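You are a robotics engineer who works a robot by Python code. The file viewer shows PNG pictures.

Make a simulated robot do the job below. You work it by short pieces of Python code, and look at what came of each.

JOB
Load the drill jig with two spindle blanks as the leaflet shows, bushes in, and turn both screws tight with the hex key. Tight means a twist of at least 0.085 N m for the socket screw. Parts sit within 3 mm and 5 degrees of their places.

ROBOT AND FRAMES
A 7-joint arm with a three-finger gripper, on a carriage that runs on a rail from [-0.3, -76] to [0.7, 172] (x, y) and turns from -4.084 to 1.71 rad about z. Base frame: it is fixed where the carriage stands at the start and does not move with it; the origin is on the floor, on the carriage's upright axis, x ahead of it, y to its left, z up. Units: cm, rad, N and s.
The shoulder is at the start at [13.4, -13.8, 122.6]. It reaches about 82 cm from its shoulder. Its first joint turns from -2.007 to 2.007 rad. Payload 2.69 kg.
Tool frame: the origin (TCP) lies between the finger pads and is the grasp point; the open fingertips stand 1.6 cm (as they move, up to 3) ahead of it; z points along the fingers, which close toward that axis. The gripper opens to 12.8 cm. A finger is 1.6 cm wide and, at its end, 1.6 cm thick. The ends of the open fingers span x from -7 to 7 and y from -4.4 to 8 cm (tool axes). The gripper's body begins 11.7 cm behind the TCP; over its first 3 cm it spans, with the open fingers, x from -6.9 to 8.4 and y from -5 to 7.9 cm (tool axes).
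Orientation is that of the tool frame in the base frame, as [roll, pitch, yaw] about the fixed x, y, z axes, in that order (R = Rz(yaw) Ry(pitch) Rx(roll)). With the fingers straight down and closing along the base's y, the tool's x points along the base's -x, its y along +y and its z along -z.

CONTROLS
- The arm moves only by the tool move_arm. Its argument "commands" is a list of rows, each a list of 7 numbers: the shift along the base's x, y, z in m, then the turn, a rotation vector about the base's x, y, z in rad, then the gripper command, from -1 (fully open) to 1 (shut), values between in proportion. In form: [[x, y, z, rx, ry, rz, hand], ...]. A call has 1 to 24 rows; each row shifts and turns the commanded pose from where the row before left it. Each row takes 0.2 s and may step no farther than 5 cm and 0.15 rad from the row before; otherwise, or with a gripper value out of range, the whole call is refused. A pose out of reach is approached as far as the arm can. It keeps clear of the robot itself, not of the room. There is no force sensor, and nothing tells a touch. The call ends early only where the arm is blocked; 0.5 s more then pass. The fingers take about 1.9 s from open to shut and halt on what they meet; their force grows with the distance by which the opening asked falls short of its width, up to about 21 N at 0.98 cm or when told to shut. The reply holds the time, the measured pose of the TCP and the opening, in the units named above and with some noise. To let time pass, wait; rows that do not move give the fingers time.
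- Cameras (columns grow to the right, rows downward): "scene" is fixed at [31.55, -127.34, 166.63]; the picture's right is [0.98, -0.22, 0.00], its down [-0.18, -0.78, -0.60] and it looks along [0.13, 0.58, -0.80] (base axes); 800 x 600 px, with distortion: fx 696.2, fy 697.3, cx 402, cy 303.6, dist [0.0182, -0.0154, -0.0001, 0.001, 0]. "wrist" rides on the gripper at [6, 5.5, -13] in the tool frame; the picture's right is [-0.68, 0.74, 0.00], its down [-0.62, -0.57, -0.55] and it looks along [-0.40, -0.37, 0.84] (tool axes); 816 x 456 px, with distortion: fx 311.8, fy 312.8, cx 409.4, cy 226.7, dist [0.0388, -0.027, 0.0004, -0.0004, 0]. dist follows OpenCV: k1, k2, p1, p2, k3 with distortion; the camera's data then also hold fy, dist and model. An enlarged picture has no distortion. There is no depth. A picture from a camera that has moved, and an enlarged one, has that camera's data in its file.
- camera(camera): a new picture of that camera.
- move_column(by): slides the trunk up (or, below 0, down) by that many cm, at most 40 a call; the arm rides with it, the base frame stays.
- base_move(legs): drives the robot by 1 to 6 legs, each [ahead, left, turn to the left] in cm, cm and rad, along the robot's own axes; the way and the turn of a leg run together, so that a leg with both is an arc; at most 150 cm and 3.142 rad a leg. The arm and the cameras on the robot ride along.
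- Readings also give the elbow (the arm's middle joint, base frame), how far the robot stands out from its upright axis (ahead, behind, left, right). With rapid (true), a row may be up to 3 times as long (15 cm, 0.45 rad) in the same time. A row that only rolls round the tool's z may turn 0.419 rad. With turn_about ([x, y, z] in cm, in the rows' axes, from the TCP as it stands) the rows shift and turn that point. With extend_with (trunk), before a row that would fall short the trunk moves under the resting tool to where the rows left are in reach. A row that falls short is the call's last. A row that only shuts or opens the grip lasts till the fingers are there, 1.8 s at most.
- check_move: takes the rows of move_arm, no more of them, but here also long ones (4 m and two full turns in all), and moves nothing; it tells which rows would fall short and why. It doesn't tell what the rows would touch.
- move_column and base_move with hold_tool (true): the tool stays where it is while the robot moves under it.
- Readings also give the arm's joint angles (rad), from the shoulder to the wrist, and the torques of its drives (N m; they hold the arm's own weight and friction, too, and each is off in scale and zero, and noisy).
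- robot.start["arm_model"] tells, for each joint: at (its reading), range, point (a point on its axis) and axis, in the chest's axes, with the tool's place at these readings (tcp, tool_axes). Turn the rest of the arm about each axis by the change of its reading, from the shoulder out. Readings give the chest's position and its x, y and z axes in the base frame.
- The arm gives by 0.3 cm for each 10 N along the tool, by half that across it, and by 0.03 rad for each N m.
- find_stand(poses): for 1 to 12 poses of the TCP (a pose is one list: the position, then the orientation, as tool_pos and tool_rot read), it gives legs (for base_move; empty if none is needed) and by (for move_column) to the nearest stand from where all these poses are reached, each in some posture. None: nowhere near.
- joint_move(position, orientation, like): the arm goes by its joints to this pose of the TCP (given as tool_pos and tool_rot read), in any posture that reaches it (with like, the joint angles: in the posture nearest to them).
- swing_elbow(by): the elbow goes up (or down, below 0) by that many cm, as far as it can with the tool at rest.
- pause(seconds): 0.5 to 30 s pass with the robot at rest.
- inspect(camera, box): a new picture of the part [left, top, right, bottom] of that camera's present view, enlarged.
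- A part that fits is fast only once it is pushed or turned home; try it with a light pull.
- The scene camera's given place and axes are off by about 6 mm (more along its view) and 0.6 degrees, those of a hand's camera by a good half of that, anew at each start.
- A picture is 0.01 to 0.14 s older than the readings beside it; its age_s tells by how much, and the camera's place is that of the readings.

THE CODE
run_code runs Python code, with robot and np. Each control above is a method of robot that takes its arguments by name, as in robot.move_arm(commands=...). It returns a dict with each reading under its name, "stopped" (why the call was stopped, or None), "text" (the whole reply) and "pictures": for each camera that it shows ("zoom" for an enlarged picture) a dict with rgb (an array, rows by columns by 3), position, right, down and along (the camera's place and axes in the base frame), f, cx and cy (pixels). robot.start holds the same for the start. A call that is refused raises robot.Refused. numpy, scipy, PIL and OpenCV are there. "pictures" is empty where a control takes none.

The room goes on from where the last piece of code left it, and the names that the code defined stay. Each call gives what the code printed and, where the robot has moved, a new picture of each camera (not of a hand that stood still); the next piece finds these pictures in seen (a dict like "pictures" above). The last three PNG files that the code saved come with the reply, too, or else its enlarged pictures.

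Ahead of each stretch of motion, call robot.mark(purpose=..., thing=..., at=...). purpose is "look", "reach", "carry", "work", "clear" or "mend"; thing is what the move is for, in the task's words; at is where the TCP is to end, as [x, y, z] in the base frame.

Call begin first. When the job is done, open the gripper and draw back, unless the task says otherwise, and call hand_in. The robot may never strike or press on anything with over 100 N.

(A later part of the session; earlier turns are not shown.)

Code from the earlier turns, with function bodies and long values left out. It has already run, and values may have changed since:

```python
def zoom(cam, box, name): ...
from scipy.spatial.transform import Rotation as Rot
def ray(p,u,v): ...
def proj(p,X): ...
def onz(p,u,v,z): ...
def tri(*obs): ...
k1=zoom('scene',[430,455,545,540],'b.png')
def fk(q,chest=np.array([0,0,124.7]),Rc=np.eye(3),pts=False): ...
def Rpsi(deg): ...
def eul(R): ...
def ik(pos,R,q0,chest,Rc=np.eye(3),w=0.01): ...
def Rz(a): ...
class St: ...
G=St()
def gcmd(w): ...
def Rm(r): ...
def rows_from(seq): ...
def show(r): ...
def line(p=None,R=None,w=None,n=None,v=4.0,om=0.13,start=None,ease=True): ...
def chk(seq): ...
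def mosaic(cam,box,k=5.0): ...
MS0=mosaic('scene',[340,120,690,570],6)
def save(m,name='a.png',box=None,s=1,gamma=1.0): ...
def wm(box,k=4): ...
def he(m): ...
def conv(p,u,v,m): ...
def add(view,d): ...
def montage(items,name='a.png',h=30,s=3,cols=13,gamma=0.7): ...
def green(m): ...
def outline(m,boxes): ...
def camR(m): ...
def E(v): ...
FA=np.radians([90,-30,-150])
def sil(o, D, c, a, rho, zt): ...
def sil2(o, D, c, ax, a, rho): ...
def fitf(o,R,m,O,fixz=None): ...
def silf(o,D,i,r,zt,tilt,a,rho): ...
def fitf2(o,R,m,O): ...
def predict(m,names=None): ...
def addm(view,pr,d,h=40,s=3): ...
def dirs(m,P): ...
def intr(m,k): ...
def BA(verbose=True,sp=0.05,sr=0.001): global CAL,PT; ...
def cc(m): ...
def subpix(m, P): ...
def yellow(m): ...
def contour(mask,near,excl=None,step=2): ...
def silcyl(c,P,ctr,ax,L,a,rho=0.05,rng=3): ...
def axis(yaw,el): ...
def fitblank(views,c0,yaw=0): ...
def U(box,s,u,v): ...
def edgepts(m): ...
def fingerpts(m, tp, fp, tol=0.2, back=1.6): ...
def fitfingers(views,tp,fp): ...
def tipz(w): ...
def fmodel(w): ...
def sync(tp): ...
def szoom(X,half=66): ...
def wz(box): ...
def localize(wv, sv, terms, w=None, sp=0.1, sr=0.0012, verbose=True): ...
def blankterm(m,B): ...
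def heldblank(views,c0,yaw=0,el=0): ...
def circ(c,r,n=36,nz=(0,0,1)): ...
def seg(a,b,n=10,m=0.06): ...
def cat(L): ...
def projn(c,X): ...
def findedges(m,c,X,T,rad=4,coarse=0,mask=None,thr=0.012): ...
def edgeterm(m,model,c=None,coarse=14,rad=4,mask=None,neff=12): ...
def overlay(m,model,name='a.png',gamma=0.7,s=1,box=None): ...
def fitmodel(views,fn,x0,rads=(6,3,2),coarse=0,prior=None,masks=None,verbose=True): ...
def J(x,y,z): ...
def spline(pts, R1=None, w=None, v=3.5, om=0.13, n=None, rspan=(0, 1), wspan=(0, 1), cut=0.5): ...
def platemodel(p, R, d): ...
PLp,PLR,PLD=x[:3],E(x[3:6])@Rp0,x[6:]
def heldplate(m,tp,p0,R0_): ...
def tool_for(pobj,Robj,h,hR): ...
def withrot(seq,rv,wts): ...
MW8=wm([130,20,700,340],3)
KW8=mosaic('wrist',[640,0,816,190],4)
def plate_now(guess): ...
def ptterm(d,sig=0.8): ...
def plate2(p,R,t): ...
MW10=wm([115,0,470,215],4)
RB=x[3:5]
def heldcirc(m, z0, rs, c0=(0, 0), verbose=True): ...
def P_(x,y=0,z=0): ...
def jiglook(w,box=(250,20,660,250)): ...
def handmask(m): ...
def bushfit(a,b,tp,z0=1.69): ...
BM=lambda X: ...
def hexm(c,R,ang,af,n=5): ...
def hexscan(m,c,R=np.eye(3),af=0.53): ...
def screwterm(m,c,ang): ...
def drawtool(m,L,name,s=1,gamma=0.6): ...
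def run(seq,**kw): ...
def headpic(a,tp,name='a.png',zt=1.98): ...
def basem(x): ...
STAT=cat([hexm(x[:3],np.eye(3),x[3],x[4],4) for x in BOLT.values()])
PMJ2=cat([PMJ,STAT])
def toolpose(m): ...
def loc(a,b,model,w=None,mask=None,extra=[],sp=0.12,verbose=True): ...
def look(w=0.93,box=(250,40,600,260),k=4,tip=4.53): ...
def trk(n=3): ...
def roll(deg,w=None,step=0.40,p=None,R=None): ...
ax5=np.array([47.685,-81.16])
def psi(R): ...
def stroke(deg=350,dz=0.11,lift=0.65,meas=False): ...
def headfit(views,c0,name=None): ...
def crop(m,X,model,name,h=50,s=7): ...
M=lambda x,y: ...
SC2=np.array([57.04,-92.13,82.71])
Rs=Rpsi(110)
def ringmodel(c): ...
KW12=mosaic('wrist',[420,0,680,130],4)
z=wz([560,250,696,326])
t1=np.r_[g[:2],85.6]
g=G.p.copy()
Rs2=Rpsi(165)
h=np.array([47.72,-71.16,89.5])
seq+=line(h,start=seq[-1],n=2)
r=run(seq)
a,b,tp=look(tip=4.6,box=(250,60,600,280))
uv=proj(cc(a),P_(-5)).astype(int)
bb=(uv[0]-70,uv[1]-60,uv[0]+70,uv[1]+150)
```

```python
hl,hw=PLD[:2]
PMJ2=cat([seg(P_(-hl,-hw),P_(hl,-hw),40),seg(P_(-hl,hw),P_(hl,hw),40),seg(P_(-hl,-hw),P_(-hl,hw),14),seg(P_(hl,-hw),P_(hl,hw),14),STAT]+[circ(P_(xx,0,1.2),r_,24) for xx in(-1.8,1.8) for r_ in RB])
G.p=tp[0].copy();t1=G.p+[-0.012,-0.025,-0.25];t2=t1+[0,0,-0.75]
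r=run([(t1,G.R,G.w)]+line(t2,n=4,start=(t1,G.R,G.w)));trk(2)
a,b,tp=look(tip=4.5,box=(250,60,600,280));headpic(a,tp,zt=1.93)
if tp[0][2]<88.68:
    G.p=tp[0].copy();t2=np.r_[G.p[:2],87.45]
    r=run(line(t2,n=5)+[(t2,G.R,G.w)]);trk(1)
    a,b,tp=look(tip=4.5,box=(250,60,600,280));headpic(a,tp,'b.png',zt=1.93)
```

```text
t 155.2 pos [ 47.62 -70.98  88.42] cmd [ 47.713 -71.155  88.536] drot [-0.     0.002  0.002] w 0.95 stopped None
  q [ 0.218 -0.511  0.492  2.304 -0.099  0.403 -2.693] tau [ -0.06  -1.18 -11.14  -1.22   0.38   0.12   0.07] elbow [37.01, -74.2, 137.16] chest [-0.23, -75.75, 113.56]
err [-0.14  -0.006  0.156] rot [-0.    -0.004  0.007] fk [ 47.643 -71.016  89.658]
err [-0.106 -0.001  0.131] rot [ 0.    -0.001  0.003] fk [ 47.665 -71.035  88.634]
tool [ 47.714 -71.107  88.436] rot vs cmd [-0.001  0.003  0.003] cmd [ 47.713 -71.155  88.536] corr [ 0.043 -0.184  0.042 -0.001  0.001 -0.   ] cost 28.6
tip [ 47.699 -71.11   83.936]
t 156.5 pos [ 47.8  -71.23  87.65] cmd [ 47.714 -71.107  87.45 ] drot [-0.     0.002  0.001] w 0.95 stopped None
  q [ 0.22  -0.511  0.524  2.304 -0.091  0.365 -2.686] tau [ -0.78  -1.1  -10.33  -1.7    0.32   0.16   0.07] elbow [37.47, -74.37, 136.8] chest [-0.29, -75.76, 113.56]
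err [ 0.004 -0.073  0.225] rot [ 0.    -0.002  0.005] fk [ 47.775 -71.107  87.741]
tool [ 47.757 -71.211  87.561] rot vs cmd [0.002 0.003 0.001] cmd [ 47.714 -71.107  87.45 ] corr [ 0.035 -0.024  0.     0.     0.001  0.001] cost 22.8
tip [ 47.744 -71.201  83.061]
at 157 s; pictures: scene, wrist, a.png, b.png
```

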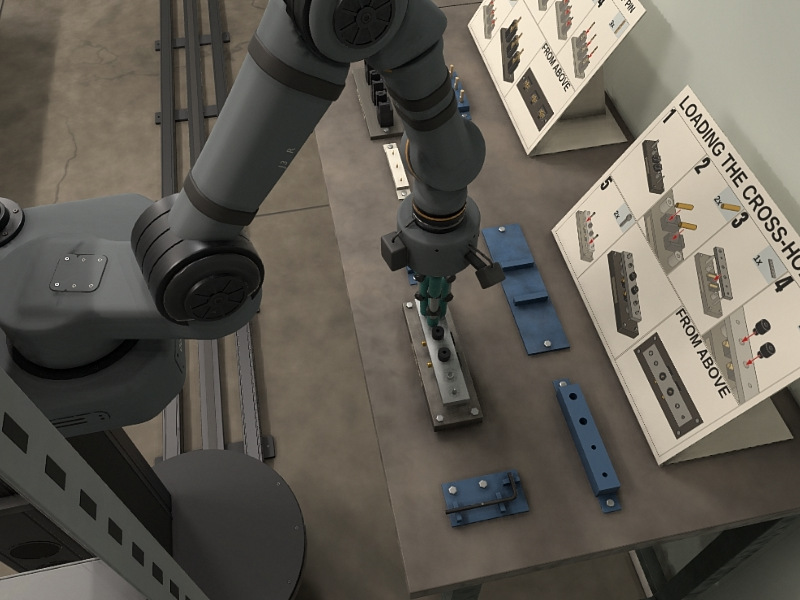

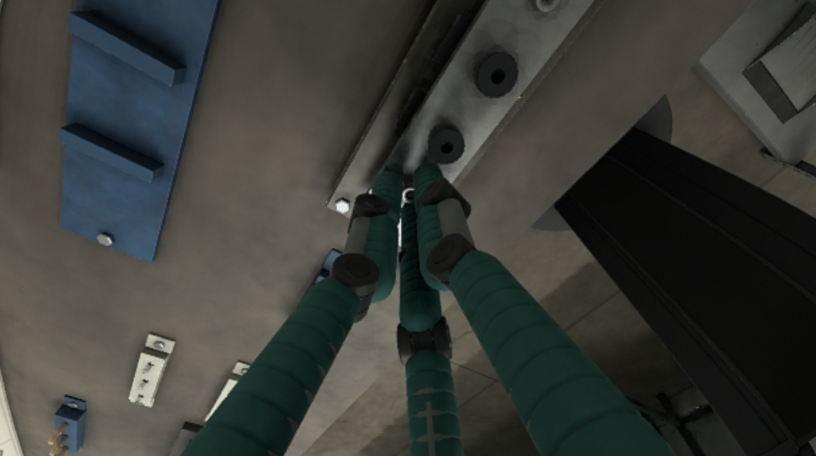

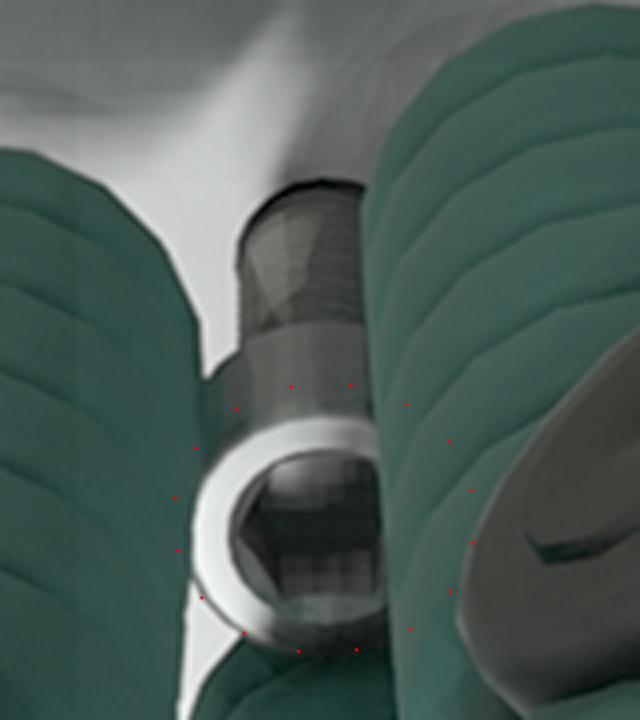

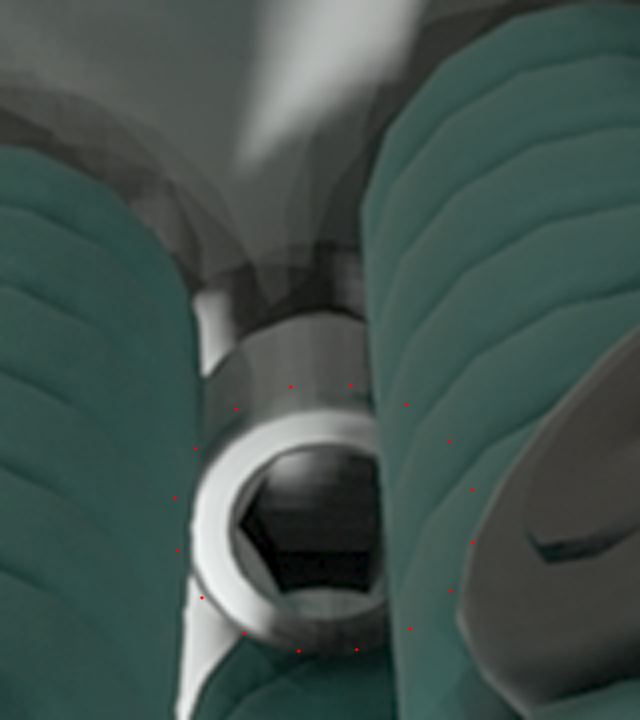

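```python
robot.mark(purpose='work',thing='socket screw',at=[47.73,-71.16,87.7])
ax2=np.array([47.725,-71.16]);G.p=np.array([47.72,-71.15,87.46])
up=np.r_[ax2,88.65]
seq=[(G.p,G.R,1.25),(G.p,G.R,1.25),(G.p+[0,0,0.6],G.R,1.25),(up,G.R,1.25),(up,G.R,0.7),(up,G.R,0.3)]
p1=np.r_[ax2,87.82];seq+=line(p1,n=3,start=seq[-1])
r=run(seq);trk(1);a,b,tp=look(w=0.27,tip=2.47,box=(250,60,600,280))
r=run(roll(-352));trk(1);a,b,tp=look(w=0.27,tip=2.47,box=(250,60,600,280));overlay(a,PMJ2,'a.png',s=0.7)
```

```text
t 159.2 pos [ 47.66 -71.06  88.31] cmd [ 47.725 -71.16   87.82 ] drot [-0.001 -0.001  0.002] w 0.23 stopped None
  q [ 0.222 -0.513  0.503  2.306 -0.098  0.384 -2.686] tau [-0.44 -1.38 -6.86 -0.48  0.39 -0.03  0.08] elbow [37.21, -74.29, 137.0] chest [-0.3, -75.7, 113.56]
err [-0.018 -0.116  0.429] rot [ 0.    -0.005  0.002] fk [ 47.757 -71.161  88.305]
tool [ 47.73  -71.206  88.196] rot vs cmd [ 0.002 -0.001  0.002] cmd [ 47.725 -71.16   87.82 ] corr [-0.048  0.019  0.024  0.001 -0.     0.   ] cost 21.3
tip [ 47.732 -71.201  85.726]
t 163.1 pos [ 47.85 -71.16  88.06] cmd [ 47.725 -71.16   87.82 ] drot [ 0.001 -0.004  0.001] w 0.23 stopped None
  q [-0.7    0.883  0.555  2.185 -0.113  0.463  2.96 ] tau [-1.49 -1.18 -9.11 -1.04  0.46  0.21  0.  ] elbow [35.57, -68.85, 136.18] chest [-0.29, -75.71, 113.59]
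err [-0.019 -0.029  0.321] rot [ 0.002 -0.006  0.   ] fk [ 47.756 -71.073  88.197]
tool [ 47.747 -71.2    88.106] rot vs cmd [ 0.004 -0.003  0.001] cmd [ 47.725 -71.16   87.82 ] corr [ 0.161  0.011 -0.04   0.     0.    -0.001] cost 20.3
tip [ 47.753 -71.191  85.636]
at 163 s; pictures: scene, wrist, a.png
```

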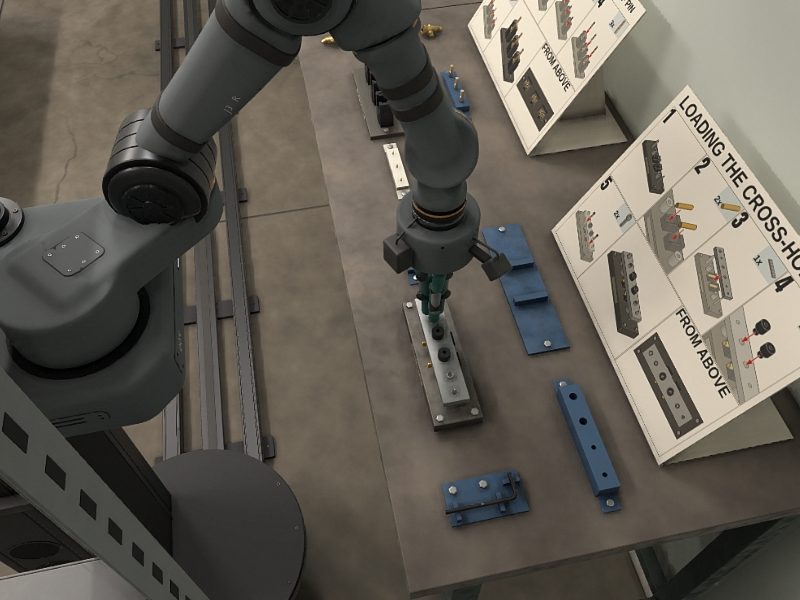

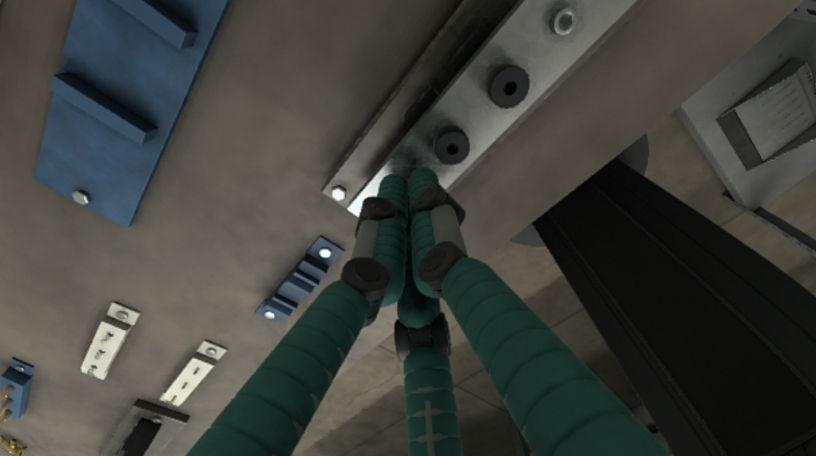

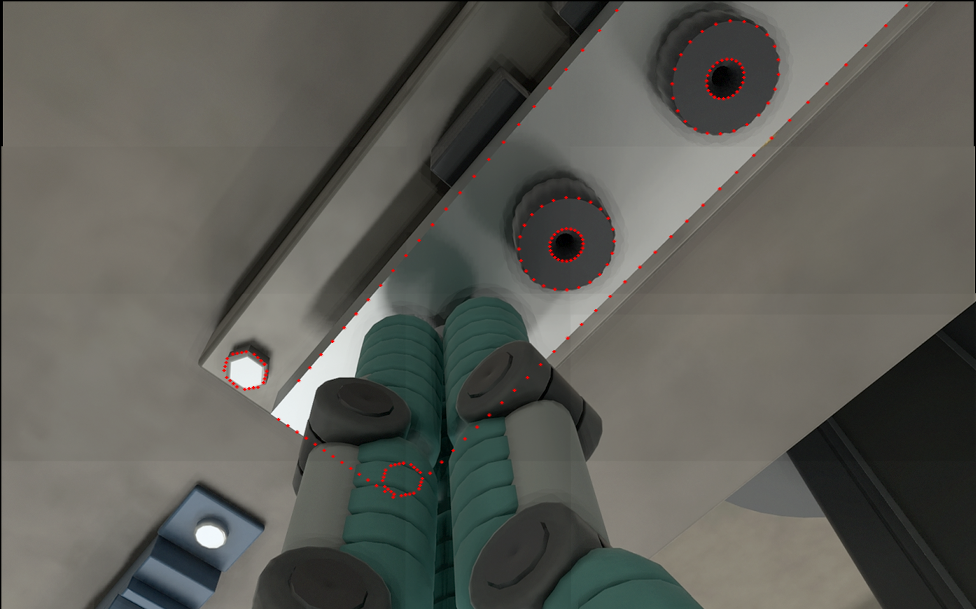

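```python
def stroke(back=352,fwd=352,dz=0.09,lift=0.7):
    p0=G.p.copy();up=p0+[0,0,lift];p1=p0-[0,0,dz]
    seq=[(up,G.R,G.w)];seq+=roll(back,p=up);seq+=line(p1,n=2,start=seq[-1])
    r=run(seq);assert not r['stopped']
    r=run(roll(-fwd));assert not r['stopped'];trk(1);return look(w=0.27,tip=2.47,box=(250,60,600,280))
a,b,tp=stroke(back=360,dz=0.06)
a,b,tp=stroke(dz=0.09)
a,b,tp=stroke(dz=0.09);save(a,'a.png',s=0.4)
```

```text
t 167.2 pos [ 47.86 -71.13  88.07] cmd [ 47.725 -71.16   87.76 ] drot [ 0.002 -0.002  0.002] w 0.27 stopped None
  q [ 0.225 -0.518  0.51   2.302 -0.091  0.38  -2.833] tau [-0.86 -0.78 -7.45 -0.6   0.34  0.24  0.05] elbow [37.35, -74.11, 137.3] chest [-0.3, -75.68, 113.61]
t 171.0 pos [ 47.75 -71.17  88.  ] cmd [ 47.725 -71.16   87.76 ] drot [-0.001  0.005  0.005] w 0.24 stopped None
  q [-0.642  0.805  0.548  2.21  -0.11   0.449  2.841] tau [-0.14 -1.39 -9.24 -1.53  0.28  0.07  0.07] elbow [36.06, -69.18, 136.2] chest [-0.27, -75.69, 113.59]
err [-0.031 -0.037  0.288] rot [ 0.004 -0.     0.004] fk [ 47.745 -71.082  88.105]
tool [ 47.768 -71.178  88.015] rot vs cmd [0.004 0.003 0.004] cmd [ 47.725 -71.16   87.76 ] corr [-0.062  0.027  0.001  0.001  0.     0.001] cost 17.9
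tip [ 47.76  -71.169  85.545]
t 175.4 pos [ 47.76 -71.2   88.  ] cmd [ 47.725 -71.16   87.67 ] drot [0.005 0.002 0.003] w 0.24 stopped None
  q [ 0.19  -0.461  0.503  2.314 -0.079  0.375 -2.866] tau [-0.57 -0.84 -7.42 -0.42  0.35  0.05  0.05] elbow [37.72, -74.24, 137.06] chest [-0.23, -75.85, 113.52]
t 179.2 pos [ 47.66 -71.13  87.97] cmd [ 47.725 -71.16   87.67 ] drot [0.001 0.002 0.005] w 0.24 stopped None
  q [-0.67   0.843  0.555  2.192 -0.12   0.463  2.833] tau [-0.26 -1.46 -9.63 -1.4   0.47  0.16 -0.01] elbow [35.86, -69.02, 135.9] chest [-0.22, -75.83, 113.5]
err [-0.014 -0.111  0.385] rot [0.002 0.001 0.004] fk [ 47.762 -71.155  88.111]
tool [ 47.786 -71.193  87.909] rot vs cmd [0.001 0.004 0.006] cmd [ 47.725 -71.16   87.67 ] corr [0.073 0.014 0.018 0.001 0.001 0.002] cost 19.5
tip [ 47.776 -71.19   85.439]
t 183.4 pos [ 47.64 -71.1   87.96] cmd [ 47.725 -71.16   87.58 ] drot [ 0.002 -0.003  0.004] w 0.24 stopped None
  q [ 0.234 -0.532  0.513  2.302 -0.093  0.375 -2.826] tau [-0.46 -1.04 -7.54 -0.73  0.31  0.01  0.03] elbow [37.32, -74.36, 136.74] chest [-0.28, -75.86, 113.53]
t 187.2 pos [ 47.6  -71.09  87.84] cmd [ 47.725 -71.16   87.58 ] drot [ 0.002 -0.001  0.004] w 0.24 stopped None
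  q [-0.634  0.796  0.545  2.224 -0.103  0.429  2.845] tau [-0.53 -0.93 -9.36 -0.95  0.31 -0.03  0.03] elbow [35.97, -69.14, 136.39] chest [-0.23, -75.84, 113.5]
err [-0.065 -0.073  0.391] rot [ 0.003 -0.006  0.004] fk [ 47.71  -71.118  88.028]
tool [ 47.754 -71.19   87.792] rot vs cmd [ 0.002 -0.002  0.007] cmd [ 47.725 -71.16   87.58 ] corr [ 0.1   -0.023  0.007  0.     0.001  0.004] cost 24.5
tip [ 47.758 -71.185  85.322]
at 187 s; pictures: scene, wrist, a.png
```

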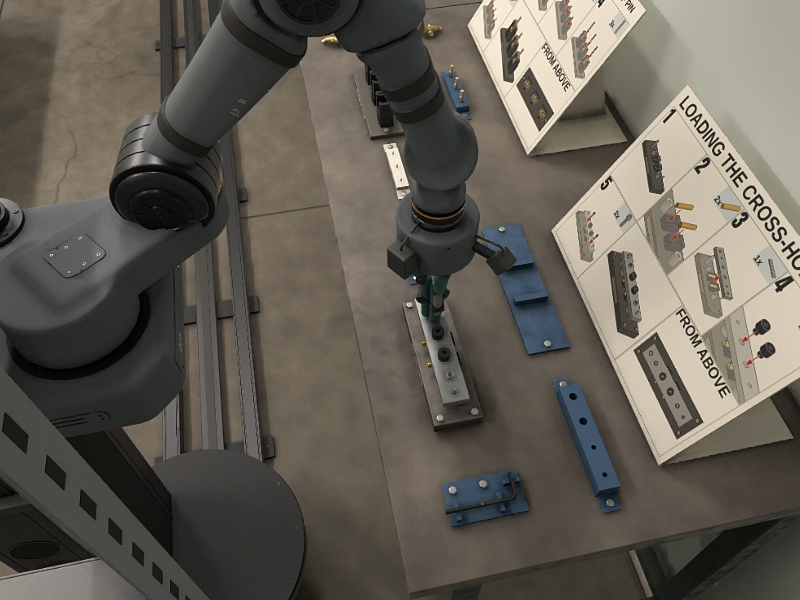

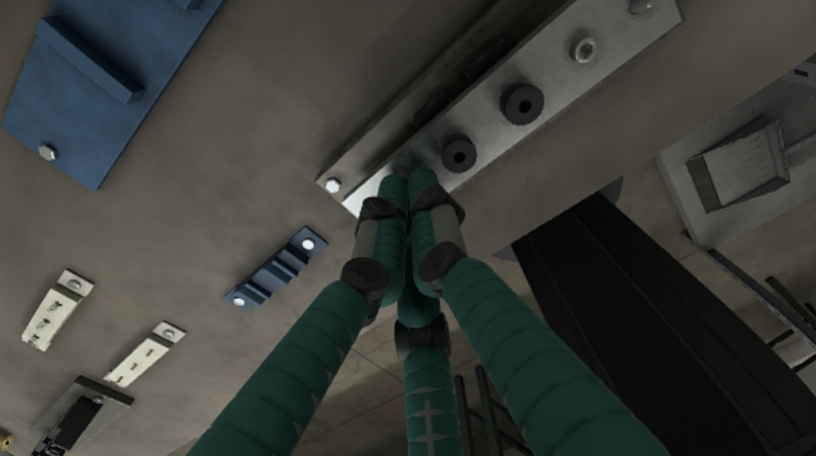

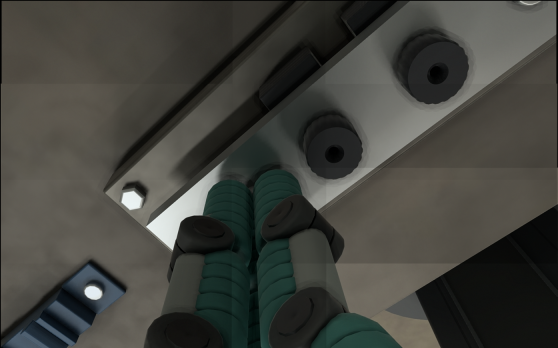

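```python
a,b,tp=stroke(dz=0.04);save(a,'a.png',s=0.4);tpE=tp
```

```text
t 191.4 pos [ 47.59 -71.08  87.84] cmd [ 47.725 -71.16   87.54 ] drot [-0.003 -0.004  0.004] w 0.24 stopped None
  q [ 0.223 -0.522  0.518  2.306 -0.108  0.367 -2.803] tau [-0.29 -1.   -8.41 -0.7   0.39  0.21  0.04] elbow [37.64, -74.17, 136.58] chest [-0.37, -75.74, 113.63]
t 195.1 pos [ 47.66 -71.21  87.74] cmd [ 47.725 -71.16   87.54 ] drot [-0.007 -0.002  0.005] w 0.27 stopped None
  q [-0.637  0.794  0.552  2.22  -0.12   0.424  2.869] tau [-0.9  -0.73 -9.92 -0.15  0.33  0.44  0.08] elbow [36.27, -69.12, 136.39] chest [-0.37, -75.61, 113.58]
err [ 0.034 -0.092  0.271] rot [-0.003 -0.007  0.004] fk [ 47.81  -71.136  87.867]
tool [ 47.795 -71.216  87.718] rot vs cmd [-0.005 -0.002  0.006] cmd [ 47.725 -71.16   87.54 ] corr [ 0.162 -0.001 -0.067  0.001  0.001  0.004] cost 22.7
tip [ 47.8   -71.228  85.248]
at 195 s; pictures: scene, wrist, a.png
```

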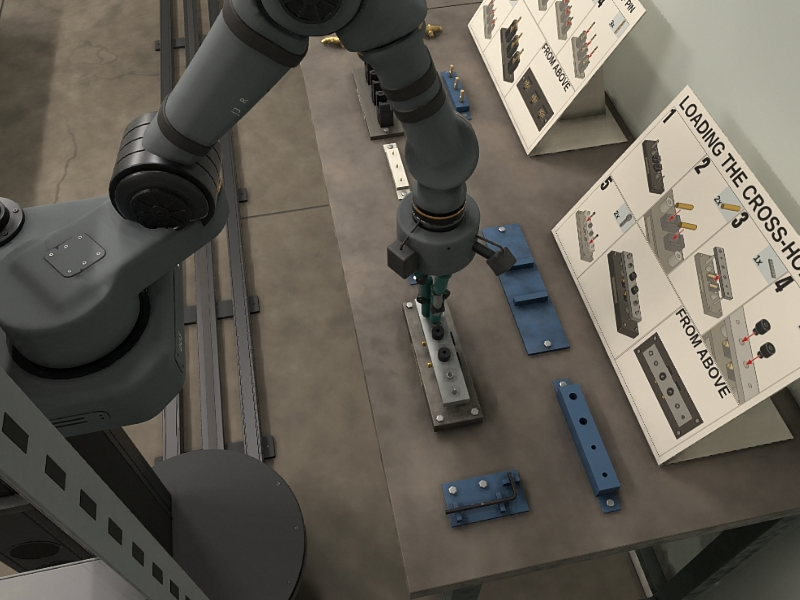

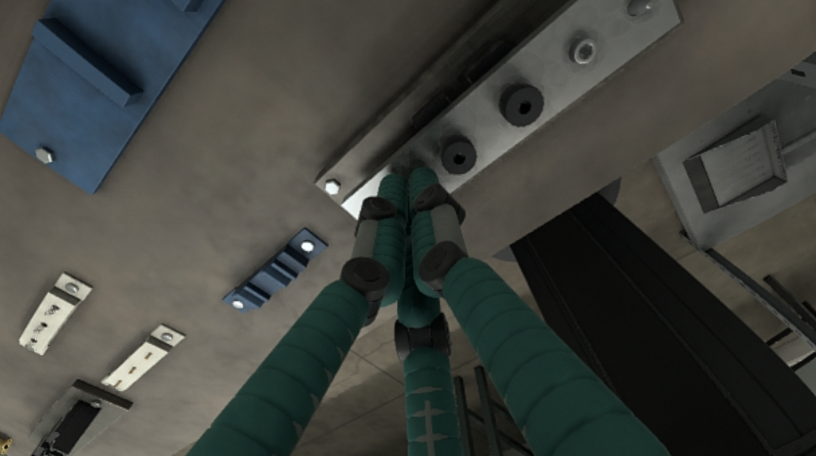

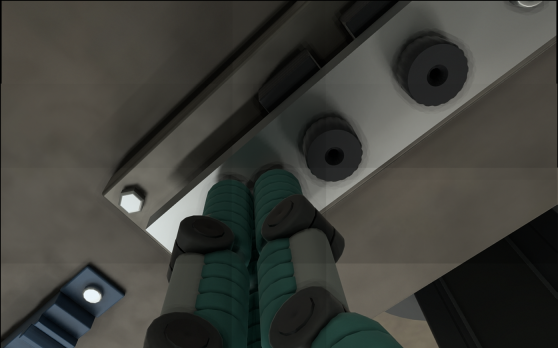

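```python
KW8['fit']=MW8['fit']
def keymodel(p,R,Ll,Ls,which=None,af=0.5):
    # frame: origin where the arms' axes meet, long arm along -x, short arm along +y, z normal to the flats
    rc=af/np.sqrt(3);out=[];hx=[(rc*np.cos(k*np.pi/3),rc*np.sin(k*np.pi/3)) for k in range(6)]
    for k in (which if which is not None else [0,1,2,3]):
        u,z=hx[k];out+=[seg((-Ll,u,z),(-1.1,u,z),24,0.04),seg((u,Ls,z),(u,1.1,z),10,0.08)]
    for k in (which if which is not None else [0,1,2,3])[:-1]:
        (u,z),(u2,z2)=hx[k],hx[(k+1)%6];out+=[seg((-Ll,u,z),(-Ll,u2,z2),3,0.25),seg((u,Ls,z),(u2,Ls,z2),3,0.25)]
    X,T=cat(out);return p+X@R.T,T@R.T
c10=cc(MW10);c8=cc(KW8);ck=cc(k1)
print('long tip',tri((ck,107,403),(c10,150,538),(c8,535,772)),'short tip',tri((ck,551,127),(c10,691,72),(c8,499,194)),'5',tri((ck,365,345),(c10,467,464),(c8,659,485)))
print('support corners',tri((ck,160,330),(c10,202,421),(c8,478,679)),tri((ck,188,327),(c10,237,412),(c8,470,660)),tri((ck,459,268),(c10,596,320)),tri((ck,486,264),(c10,634,309)))
print('plate',tri((ck,81,211),(c10,59,181),(c8,236,759)),tri((ck,689,391),(c10,952,448)),tri((ck,152,503),(c10,314,598)))
```

```text
long tip (array([ 42.819, -98.158,  81.841]), [0.05, 0.04, 0.024]) short tip (array([ 52.093, -94.9  ,  81.792]), [0.021, 0.022, 0.027]) 5 (array([ 47.567, -98.199,  82.029]), [0.022, 0.014, 0.01])
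support corners (array([ 44.311, -97.017,  81.474]), [0.154, 0.145, 0.282]) (array([ 44.727, -96.989,  81.338]), [0.038, 0.146, 0.175]) (array([ 49.743, -97.024,  81.521]), [0.004, 0.004]) (array([ 50.249, -97.027,  81.469]), [0.008, 0.008])
plate (array([ 43.451, -94.122,  80.499]), [0.01, 0.016, 0.013]) (array([ 53.361, -99.714,  80.397]), [0.023, 0.023]) (array([ 43.364, -99.646,  80.445]), [0.02, 0.02])
at 195 s; pictures: none, as the robot has not moved
```

```python
xk=fitmodel([MW10,MS0,KW8,KW12],lambda x:keymodel(x[:3],E(x[3:6]),x[6],x[7],af=x[8]),[52.08,-98.22,81.79,0,0,-0.007,9.25,3.3,0.5],rads=(5,3,2))
KP,KR,KL,KS=xk[:3],E(xk[3:6]),xk[6],xk[7]
KM=keymodel(KP,KR,KL,KS)
sup=[]
for x0 in (44.25,49.74): sup+=[seg((x0,-97.02,81.5),(x0+0.5,-97.02,81.5),4),seg((x0,-99.4,81.5),(x0+0.5,-99.4,81.5),4),seg((x0,-97.02,81.5),(x0,-99.4,81.5),10),seg((x0+0.5,-97.02,81.5),(x0+0.5,-99.4,81.5),10)]
overlay(MW10,cat([KM]+sup),'a.png',box=(100,30,900,620),s=1.8,gamma=0.55)
overlay(KW8,cat([KM]+sup),'b.png',box=(400,40,830,800),s=1.6,gamma=0.55)
save(KW12,'c.png',gamma=0.55)
```

```text
fit [ 52.047 -98.21   81.752   0.005   0.001  -0.004   9.225   3.301   0.485] med 0.36 [154, 146, 125, 61]
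at 195 s; pictures: a.png, b.png, c.png
```

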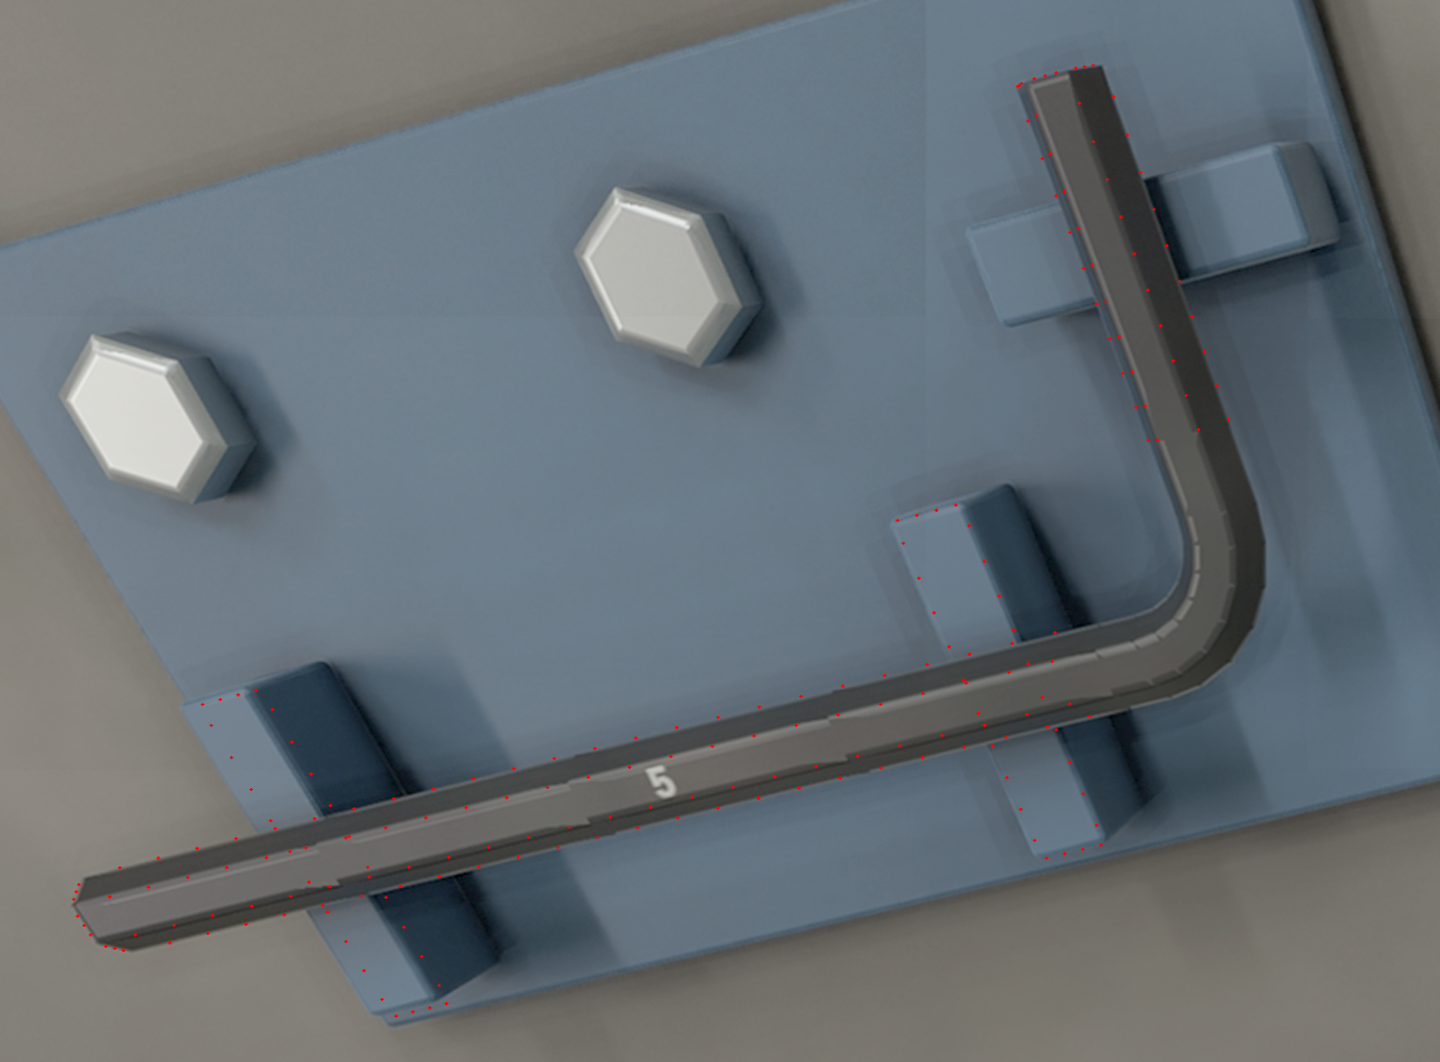

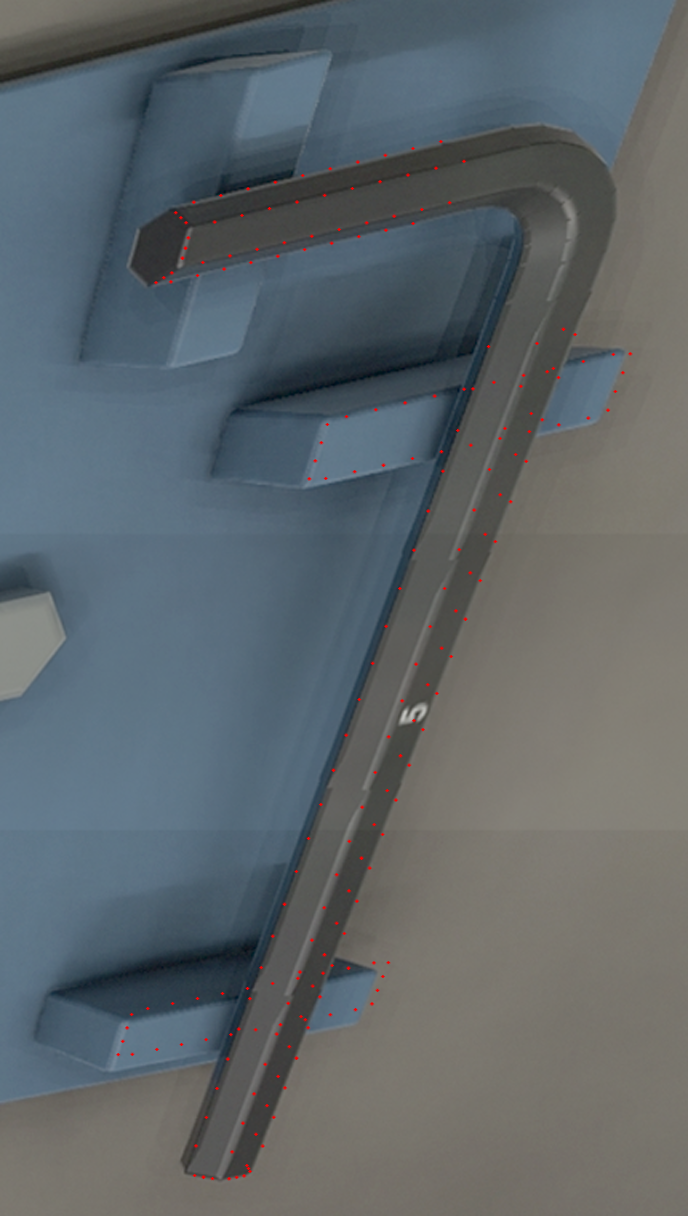

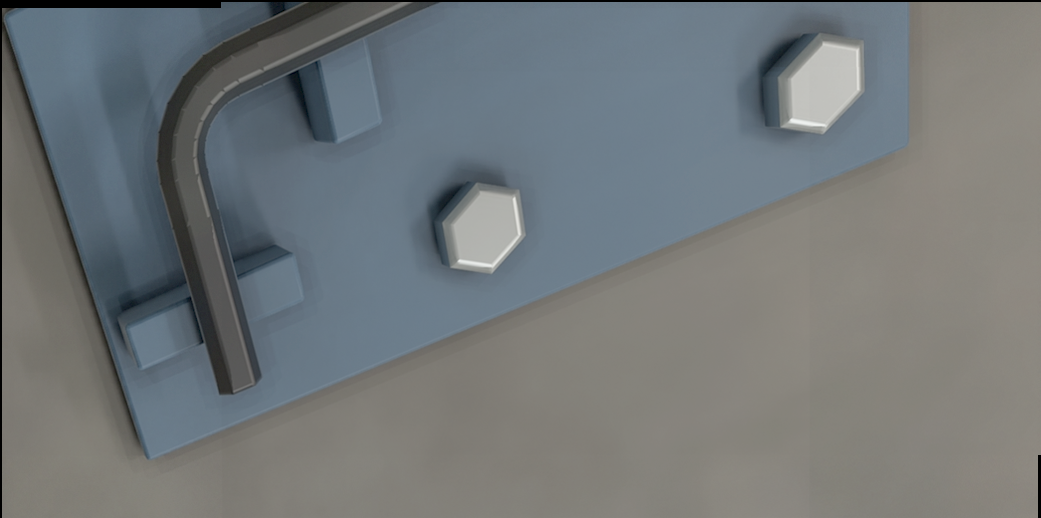

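```python
def Rx(a): return E([a,0,0])
KP=np.array([52.06,-98.21,81.77]);KR=Rz(-0.004);KL,KS=9.25,3.3
Rk=KR@Rx(np.radians(30))@Rpsi(-120);dB=Rk@np.array([np.cos(FA[1]),np.sin(FA[1]),0]);print('single finger dir',dB,'tool z',Rk[:,2])
gk=KP+KR@np.array([-4.83,0,0]);pk=gk-0.35*dB-2.38*Rk[:,2];print(pk)
hK,RK=Rk.T@(KP-pk),Rk.T@KR
def usepose(ax,ztip,beta,hK_=None,RK_=None):
    x=-np.array([np.cos(beta),np.sin(beta),0]);y=np.array([0,0,-1.]);Ro=np.c_[x,y,np.cross(x,y)]
    return tool_for(np.r_[ax[:2],ztip+KS],Ro,hK if hK_ is None else hK_,RK if RK_ is None else RK_)
CH=np.array([-0.3,-75.7,113.6])
def simulate(seq,q,every=3):
    for i,(p,R,w) in enumerate(seq):
        q,e=ik(p,R,q,CH)
        if i%every==every-1 or i==len(seq)-1:
            P=fk(q,CH,pts=True)[2];print(p.round(1),q.round(2),round(e,2),'wrist',P[5].round(0),'elbow',P[3].round(0))
    return q
q=np.array(G.last['joint angles'])
s1=line(pk,Rk,n=12);q=simulate(s1,q,4);print()
pu,Ru=usepose(ax5,86,np.radians(207.3));s2=line(pu,Ru,n=15,start=(pk+[0,0,4],Rk,0));q=simulate(s2,q);print()
s3=[usepose(ax5,85,np.radians(b_))+(0,) for b_ in np.linspace(207.3,117,7)];simulate(s3,q,1);print()
s4=[usepose(ax2,85,np.radians(b_))+(0,) for b_ in np.linspace(230,130,6)];simulate(s4,q,1)
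print('south wall foot',onz(cc(MW10),1380,800,0))
```

```text
single finger dir [0.003 0.866 0.5  ] tool z [ 0.002  0.5   -0.866]
[ 47.224 -99.684  83.656]
[ 47.6 -80.7  86.2] [-0.43  0.99  0.63  2.19  0.35  0.47  1.67] 0.0 wrist [ 46. -85. 114.] elbow [ 37. -80. 135.]
[ 47.4 -90.2  85. ] [-0.12  0.94  0.8   1.93  0.25  0.8   1.03] 0.0 wrist [  46. -100.  111.] elbow [ 37. -91. 131.]
[ 47.2 -99.7  83.7] [0.26 0.65 1.05 1.48 0.01 1.26 0.59] 0.0 wrist [  47. -114.  108.] elbow [  37. -101.  125.]

[ 46.3 -96.1  88.3] [-0.05  0.9   0.68  1.91  0.06  0.82  0.72] 0.0 wrist [  45. -102.  116.] elbow [ 35. -91. 134.]
[ 45.3 -92.5  88.9] [-0.37  1.11  0.52  2.22 -0.02  0.3   1.04] 0.0 wrist [ 42. -90. 117.] elbow [ 33. -82. 137.]
[ 44.4 -88.9  89.5] [-1.45  1.99  0.71  1.9  -1.01  0.31  2.08] 0.0 wrist [ 39. -79. 115.] elbow [ 26. -71. 133.]
[ 43.5 -85.3  90.2] [-1.95  2.16  0.82  1.91 -1.88  0.66  2.95] 0.0 wrist [ 35. -68. 111.] elbow [ 23. -66. 131.]
[ 42.5 -81.7  90.8] [-1.95  1.91  0.94  1.95 -2.07  1.12  3.  ] 2.58 wrist [ 34. -59. 106.] elbow [ 25. -60. 128.]

[ 42.5 -81.7  89.8] [-1.95  1.9   0.98  1.92 -2.07  1.13  3.  ] 2.83 wrist [ 35. -59. 105.] elbow [ 26. -60. 127.]
[ 42.6 -80.3  89.8] [-1.87  1.76  1.04  1.81 -1.84  1.22  2.99] 0.0 wrist [ 37. -57. 104.] elbow [ 27. -58. 125.]
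[ 43.  -79.   89.8] [-1.66  1.53  1.1   1.6  -1.57  1.39  2.8 ] 0.0 wrist [ 44. -55. 104.] elbow [ 31. -57. 123.]
[ 43.7 -77.9  89.8] [-1.43  1.31  1.18  1.38 -1.42  1.61  2.65] 0.0 wrist [ 51. -55. 104.] elbow [ 36. -57. 121.]
[ 44.7 -77.   89.8] [-1.17  1.07  1.26  1.17 -1.34  1.88  2.53] 0.0 wrist [ 58. -57. 104.] elbow [ 40. -58. 119.]
[ 45.9 -76.3  89.8] [-0.88  0.81  1.33  0.98 -1.32  2.16  2.43] 0.0 wrist [ 64. -60. 104.] elbow [ 44. -61. 117.]
[ 47.2 -76.   89.8] [-0.55  0.5   1.41  0.79 -1.36  2.48  2.34] 0.0 wrist [ 69. -65. 104.] elbow [ 48. -66. 115.]

[ 43.2 -73.6  89.8] [-1.95  1.76  0.87  2.09 -2.24  1.06  3.  ] 6.49 wrist [ 31. -55. 107.] elbow [ 24. -56. 130.]
[ 42.6 -71.9  89.8] [-1.95  1.63  0.99  1.91 -1.89  1.2   3.  ] 2.14 wrist [ 33. -50. 105.] elbow [ 24. -53. 126.]
[ 42.6 -70.1  89.8] [-1.79  1.42  1.07  1.69 -1.57  1.37  2.87] 0.0 wrist [ 38. -46. 104.] elbow [ 27. -51. 124.]
[ 43.3 -68.5  89.8] [-1.5   1.14  1.18  1.39 -1.36  1.67  2.66] 0.0 wrist [ 48. -45. 104.] elbow [ 33. -50. 121.]
[ 44.5 -67.1  89.8] [-1.16  0.83  1.29  1.09 -1.29  2.04  2.51] 0.0 wrist [ 57. -46. 104.] elbow [ 39. -52. 118.]
[ 46.1 -66.2  89.8] [-0.75  0.46  1.4   0.82 -1.33  2.46  2.37] 0.0 wrist [ 65. -51. 104.] elbow [ 45. -57. 115.]
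south wall foot [  63.032 -152.219    0.   ]
at 195 s; pictures: none, as the robot has not moved
```

```python
import inspect as _i
s=robot.camera(camera='scene')['pictures']['scene'];w_=robot.camera(camera='wrist')['pictures']['wrist']
from PIL import Image
Image.fromarray(s['rgb']).save('s.png');Image.fromarray(w_['rgb']).save('w.png')
z=szoom(np.array([50,-88,82]),half=110);Image.fromarray(z['rgb']).save('z.png')
```

```text
at 195 s; pictures: s.png, w.png, z.png
```

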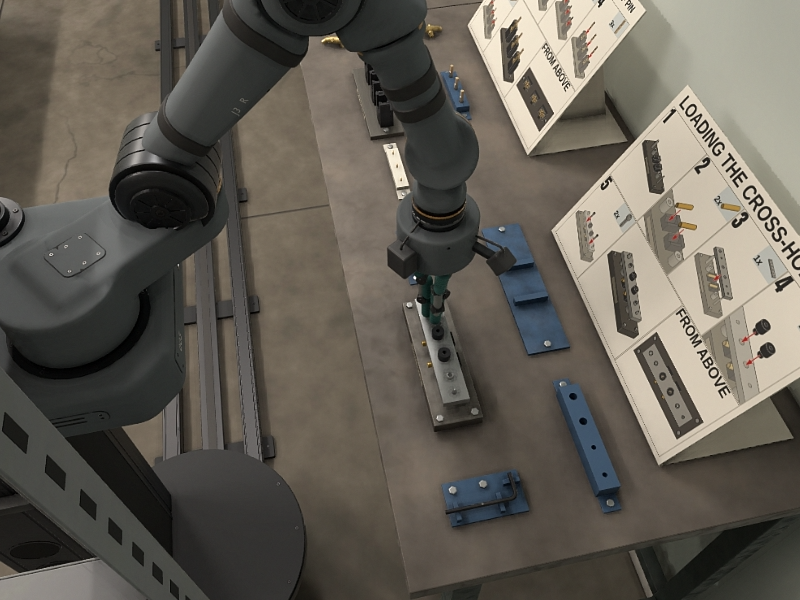

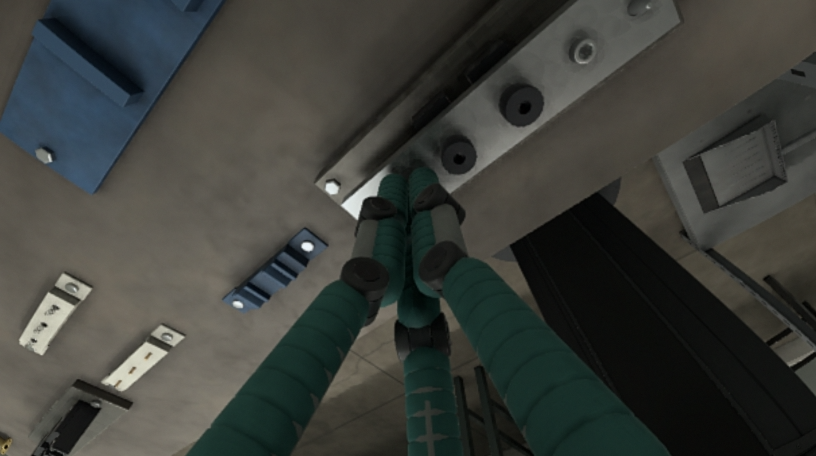

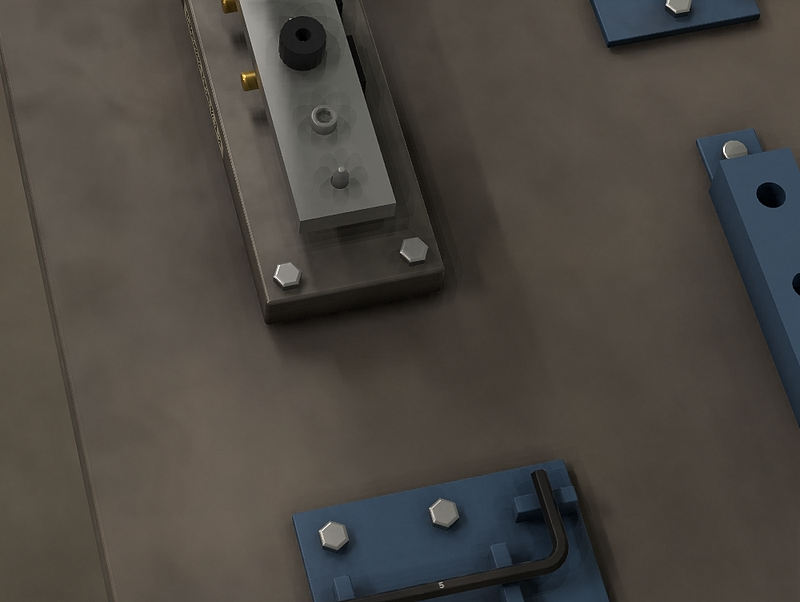

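```python
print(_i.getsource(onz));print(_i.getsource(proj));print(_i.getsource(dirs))
a=onz(s,(553,233),80.3);b=onz(s,(660,465),80.3);print('leaflet bottom',a,b)
for zt in np.arange(90,112,2.):
    t=onz(s,(688,86),zt);print(zt,t.round(1),'dot',((t-a)@(b-a)/np.linalg.norm(b-a)).round(2))
print(CH,Rk,gk)
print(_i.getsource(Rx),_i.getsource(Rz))
```

```text
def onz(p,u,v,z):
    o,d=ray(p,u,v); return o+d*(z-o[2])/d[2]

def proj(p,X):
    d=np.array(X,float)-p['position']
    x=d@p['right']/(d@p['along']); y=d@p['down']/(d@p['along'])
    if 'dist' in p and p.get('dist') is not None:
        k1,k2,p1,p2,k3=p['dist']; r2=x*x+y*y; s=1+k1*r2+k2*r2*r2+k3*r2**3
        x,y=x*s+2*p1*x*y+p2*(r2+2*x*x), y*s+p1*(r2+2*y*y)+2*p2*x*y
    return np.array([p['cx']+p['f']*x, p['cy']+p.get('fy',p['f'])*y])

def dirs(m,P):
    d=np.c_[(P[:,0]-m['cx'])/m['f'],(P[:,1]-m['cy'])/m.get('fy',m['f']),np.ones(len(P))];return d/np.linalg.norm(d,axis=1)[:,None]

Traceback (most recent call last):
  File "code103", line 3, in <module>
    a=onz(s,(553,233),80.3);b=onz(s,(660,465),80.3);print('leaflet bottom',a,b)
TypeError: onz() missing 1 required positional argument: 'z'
at 195 s; pictures: none, as the robot has not moved
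```

```python
a=onz(s,553,233,80.3);b=onz(s,660,465,80.3);print('leaflet bottom',a,b)
for zt in np.arange(90,112,2.):
    t=onz(s,688,86,zt);print(zt,t.round(1),'dot',((t-a)@(b-a)/np.linalg.norm(b-a)).round(2))
print(CH,Rk,gk)
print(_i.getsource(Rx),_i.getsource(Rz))
```

```text
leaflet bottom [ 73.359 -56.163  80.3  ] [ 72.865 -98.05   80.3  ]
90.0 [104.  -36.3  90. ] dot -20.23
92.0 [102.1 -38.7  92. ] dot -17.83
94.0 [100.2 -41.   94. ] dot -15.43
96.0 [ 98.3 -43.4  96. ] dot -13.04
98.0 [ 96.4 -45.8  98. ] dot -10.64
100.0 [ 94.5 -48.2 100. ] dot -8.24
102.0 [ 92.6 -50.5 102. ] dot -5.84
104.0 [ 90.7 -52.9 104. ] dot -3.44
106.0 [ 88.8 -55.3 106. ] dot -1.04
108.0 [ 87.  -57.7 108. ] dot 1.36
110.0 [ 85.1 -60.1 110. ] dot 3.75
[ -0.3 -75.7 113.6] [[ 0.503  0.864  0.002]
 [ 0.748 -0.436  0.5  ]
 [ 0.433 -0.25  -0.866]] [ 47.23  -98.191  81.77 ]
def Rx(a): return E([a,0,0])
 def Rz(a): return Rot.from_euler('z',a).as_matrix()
at 195 s; pictures: none, as the robot has not moved
```

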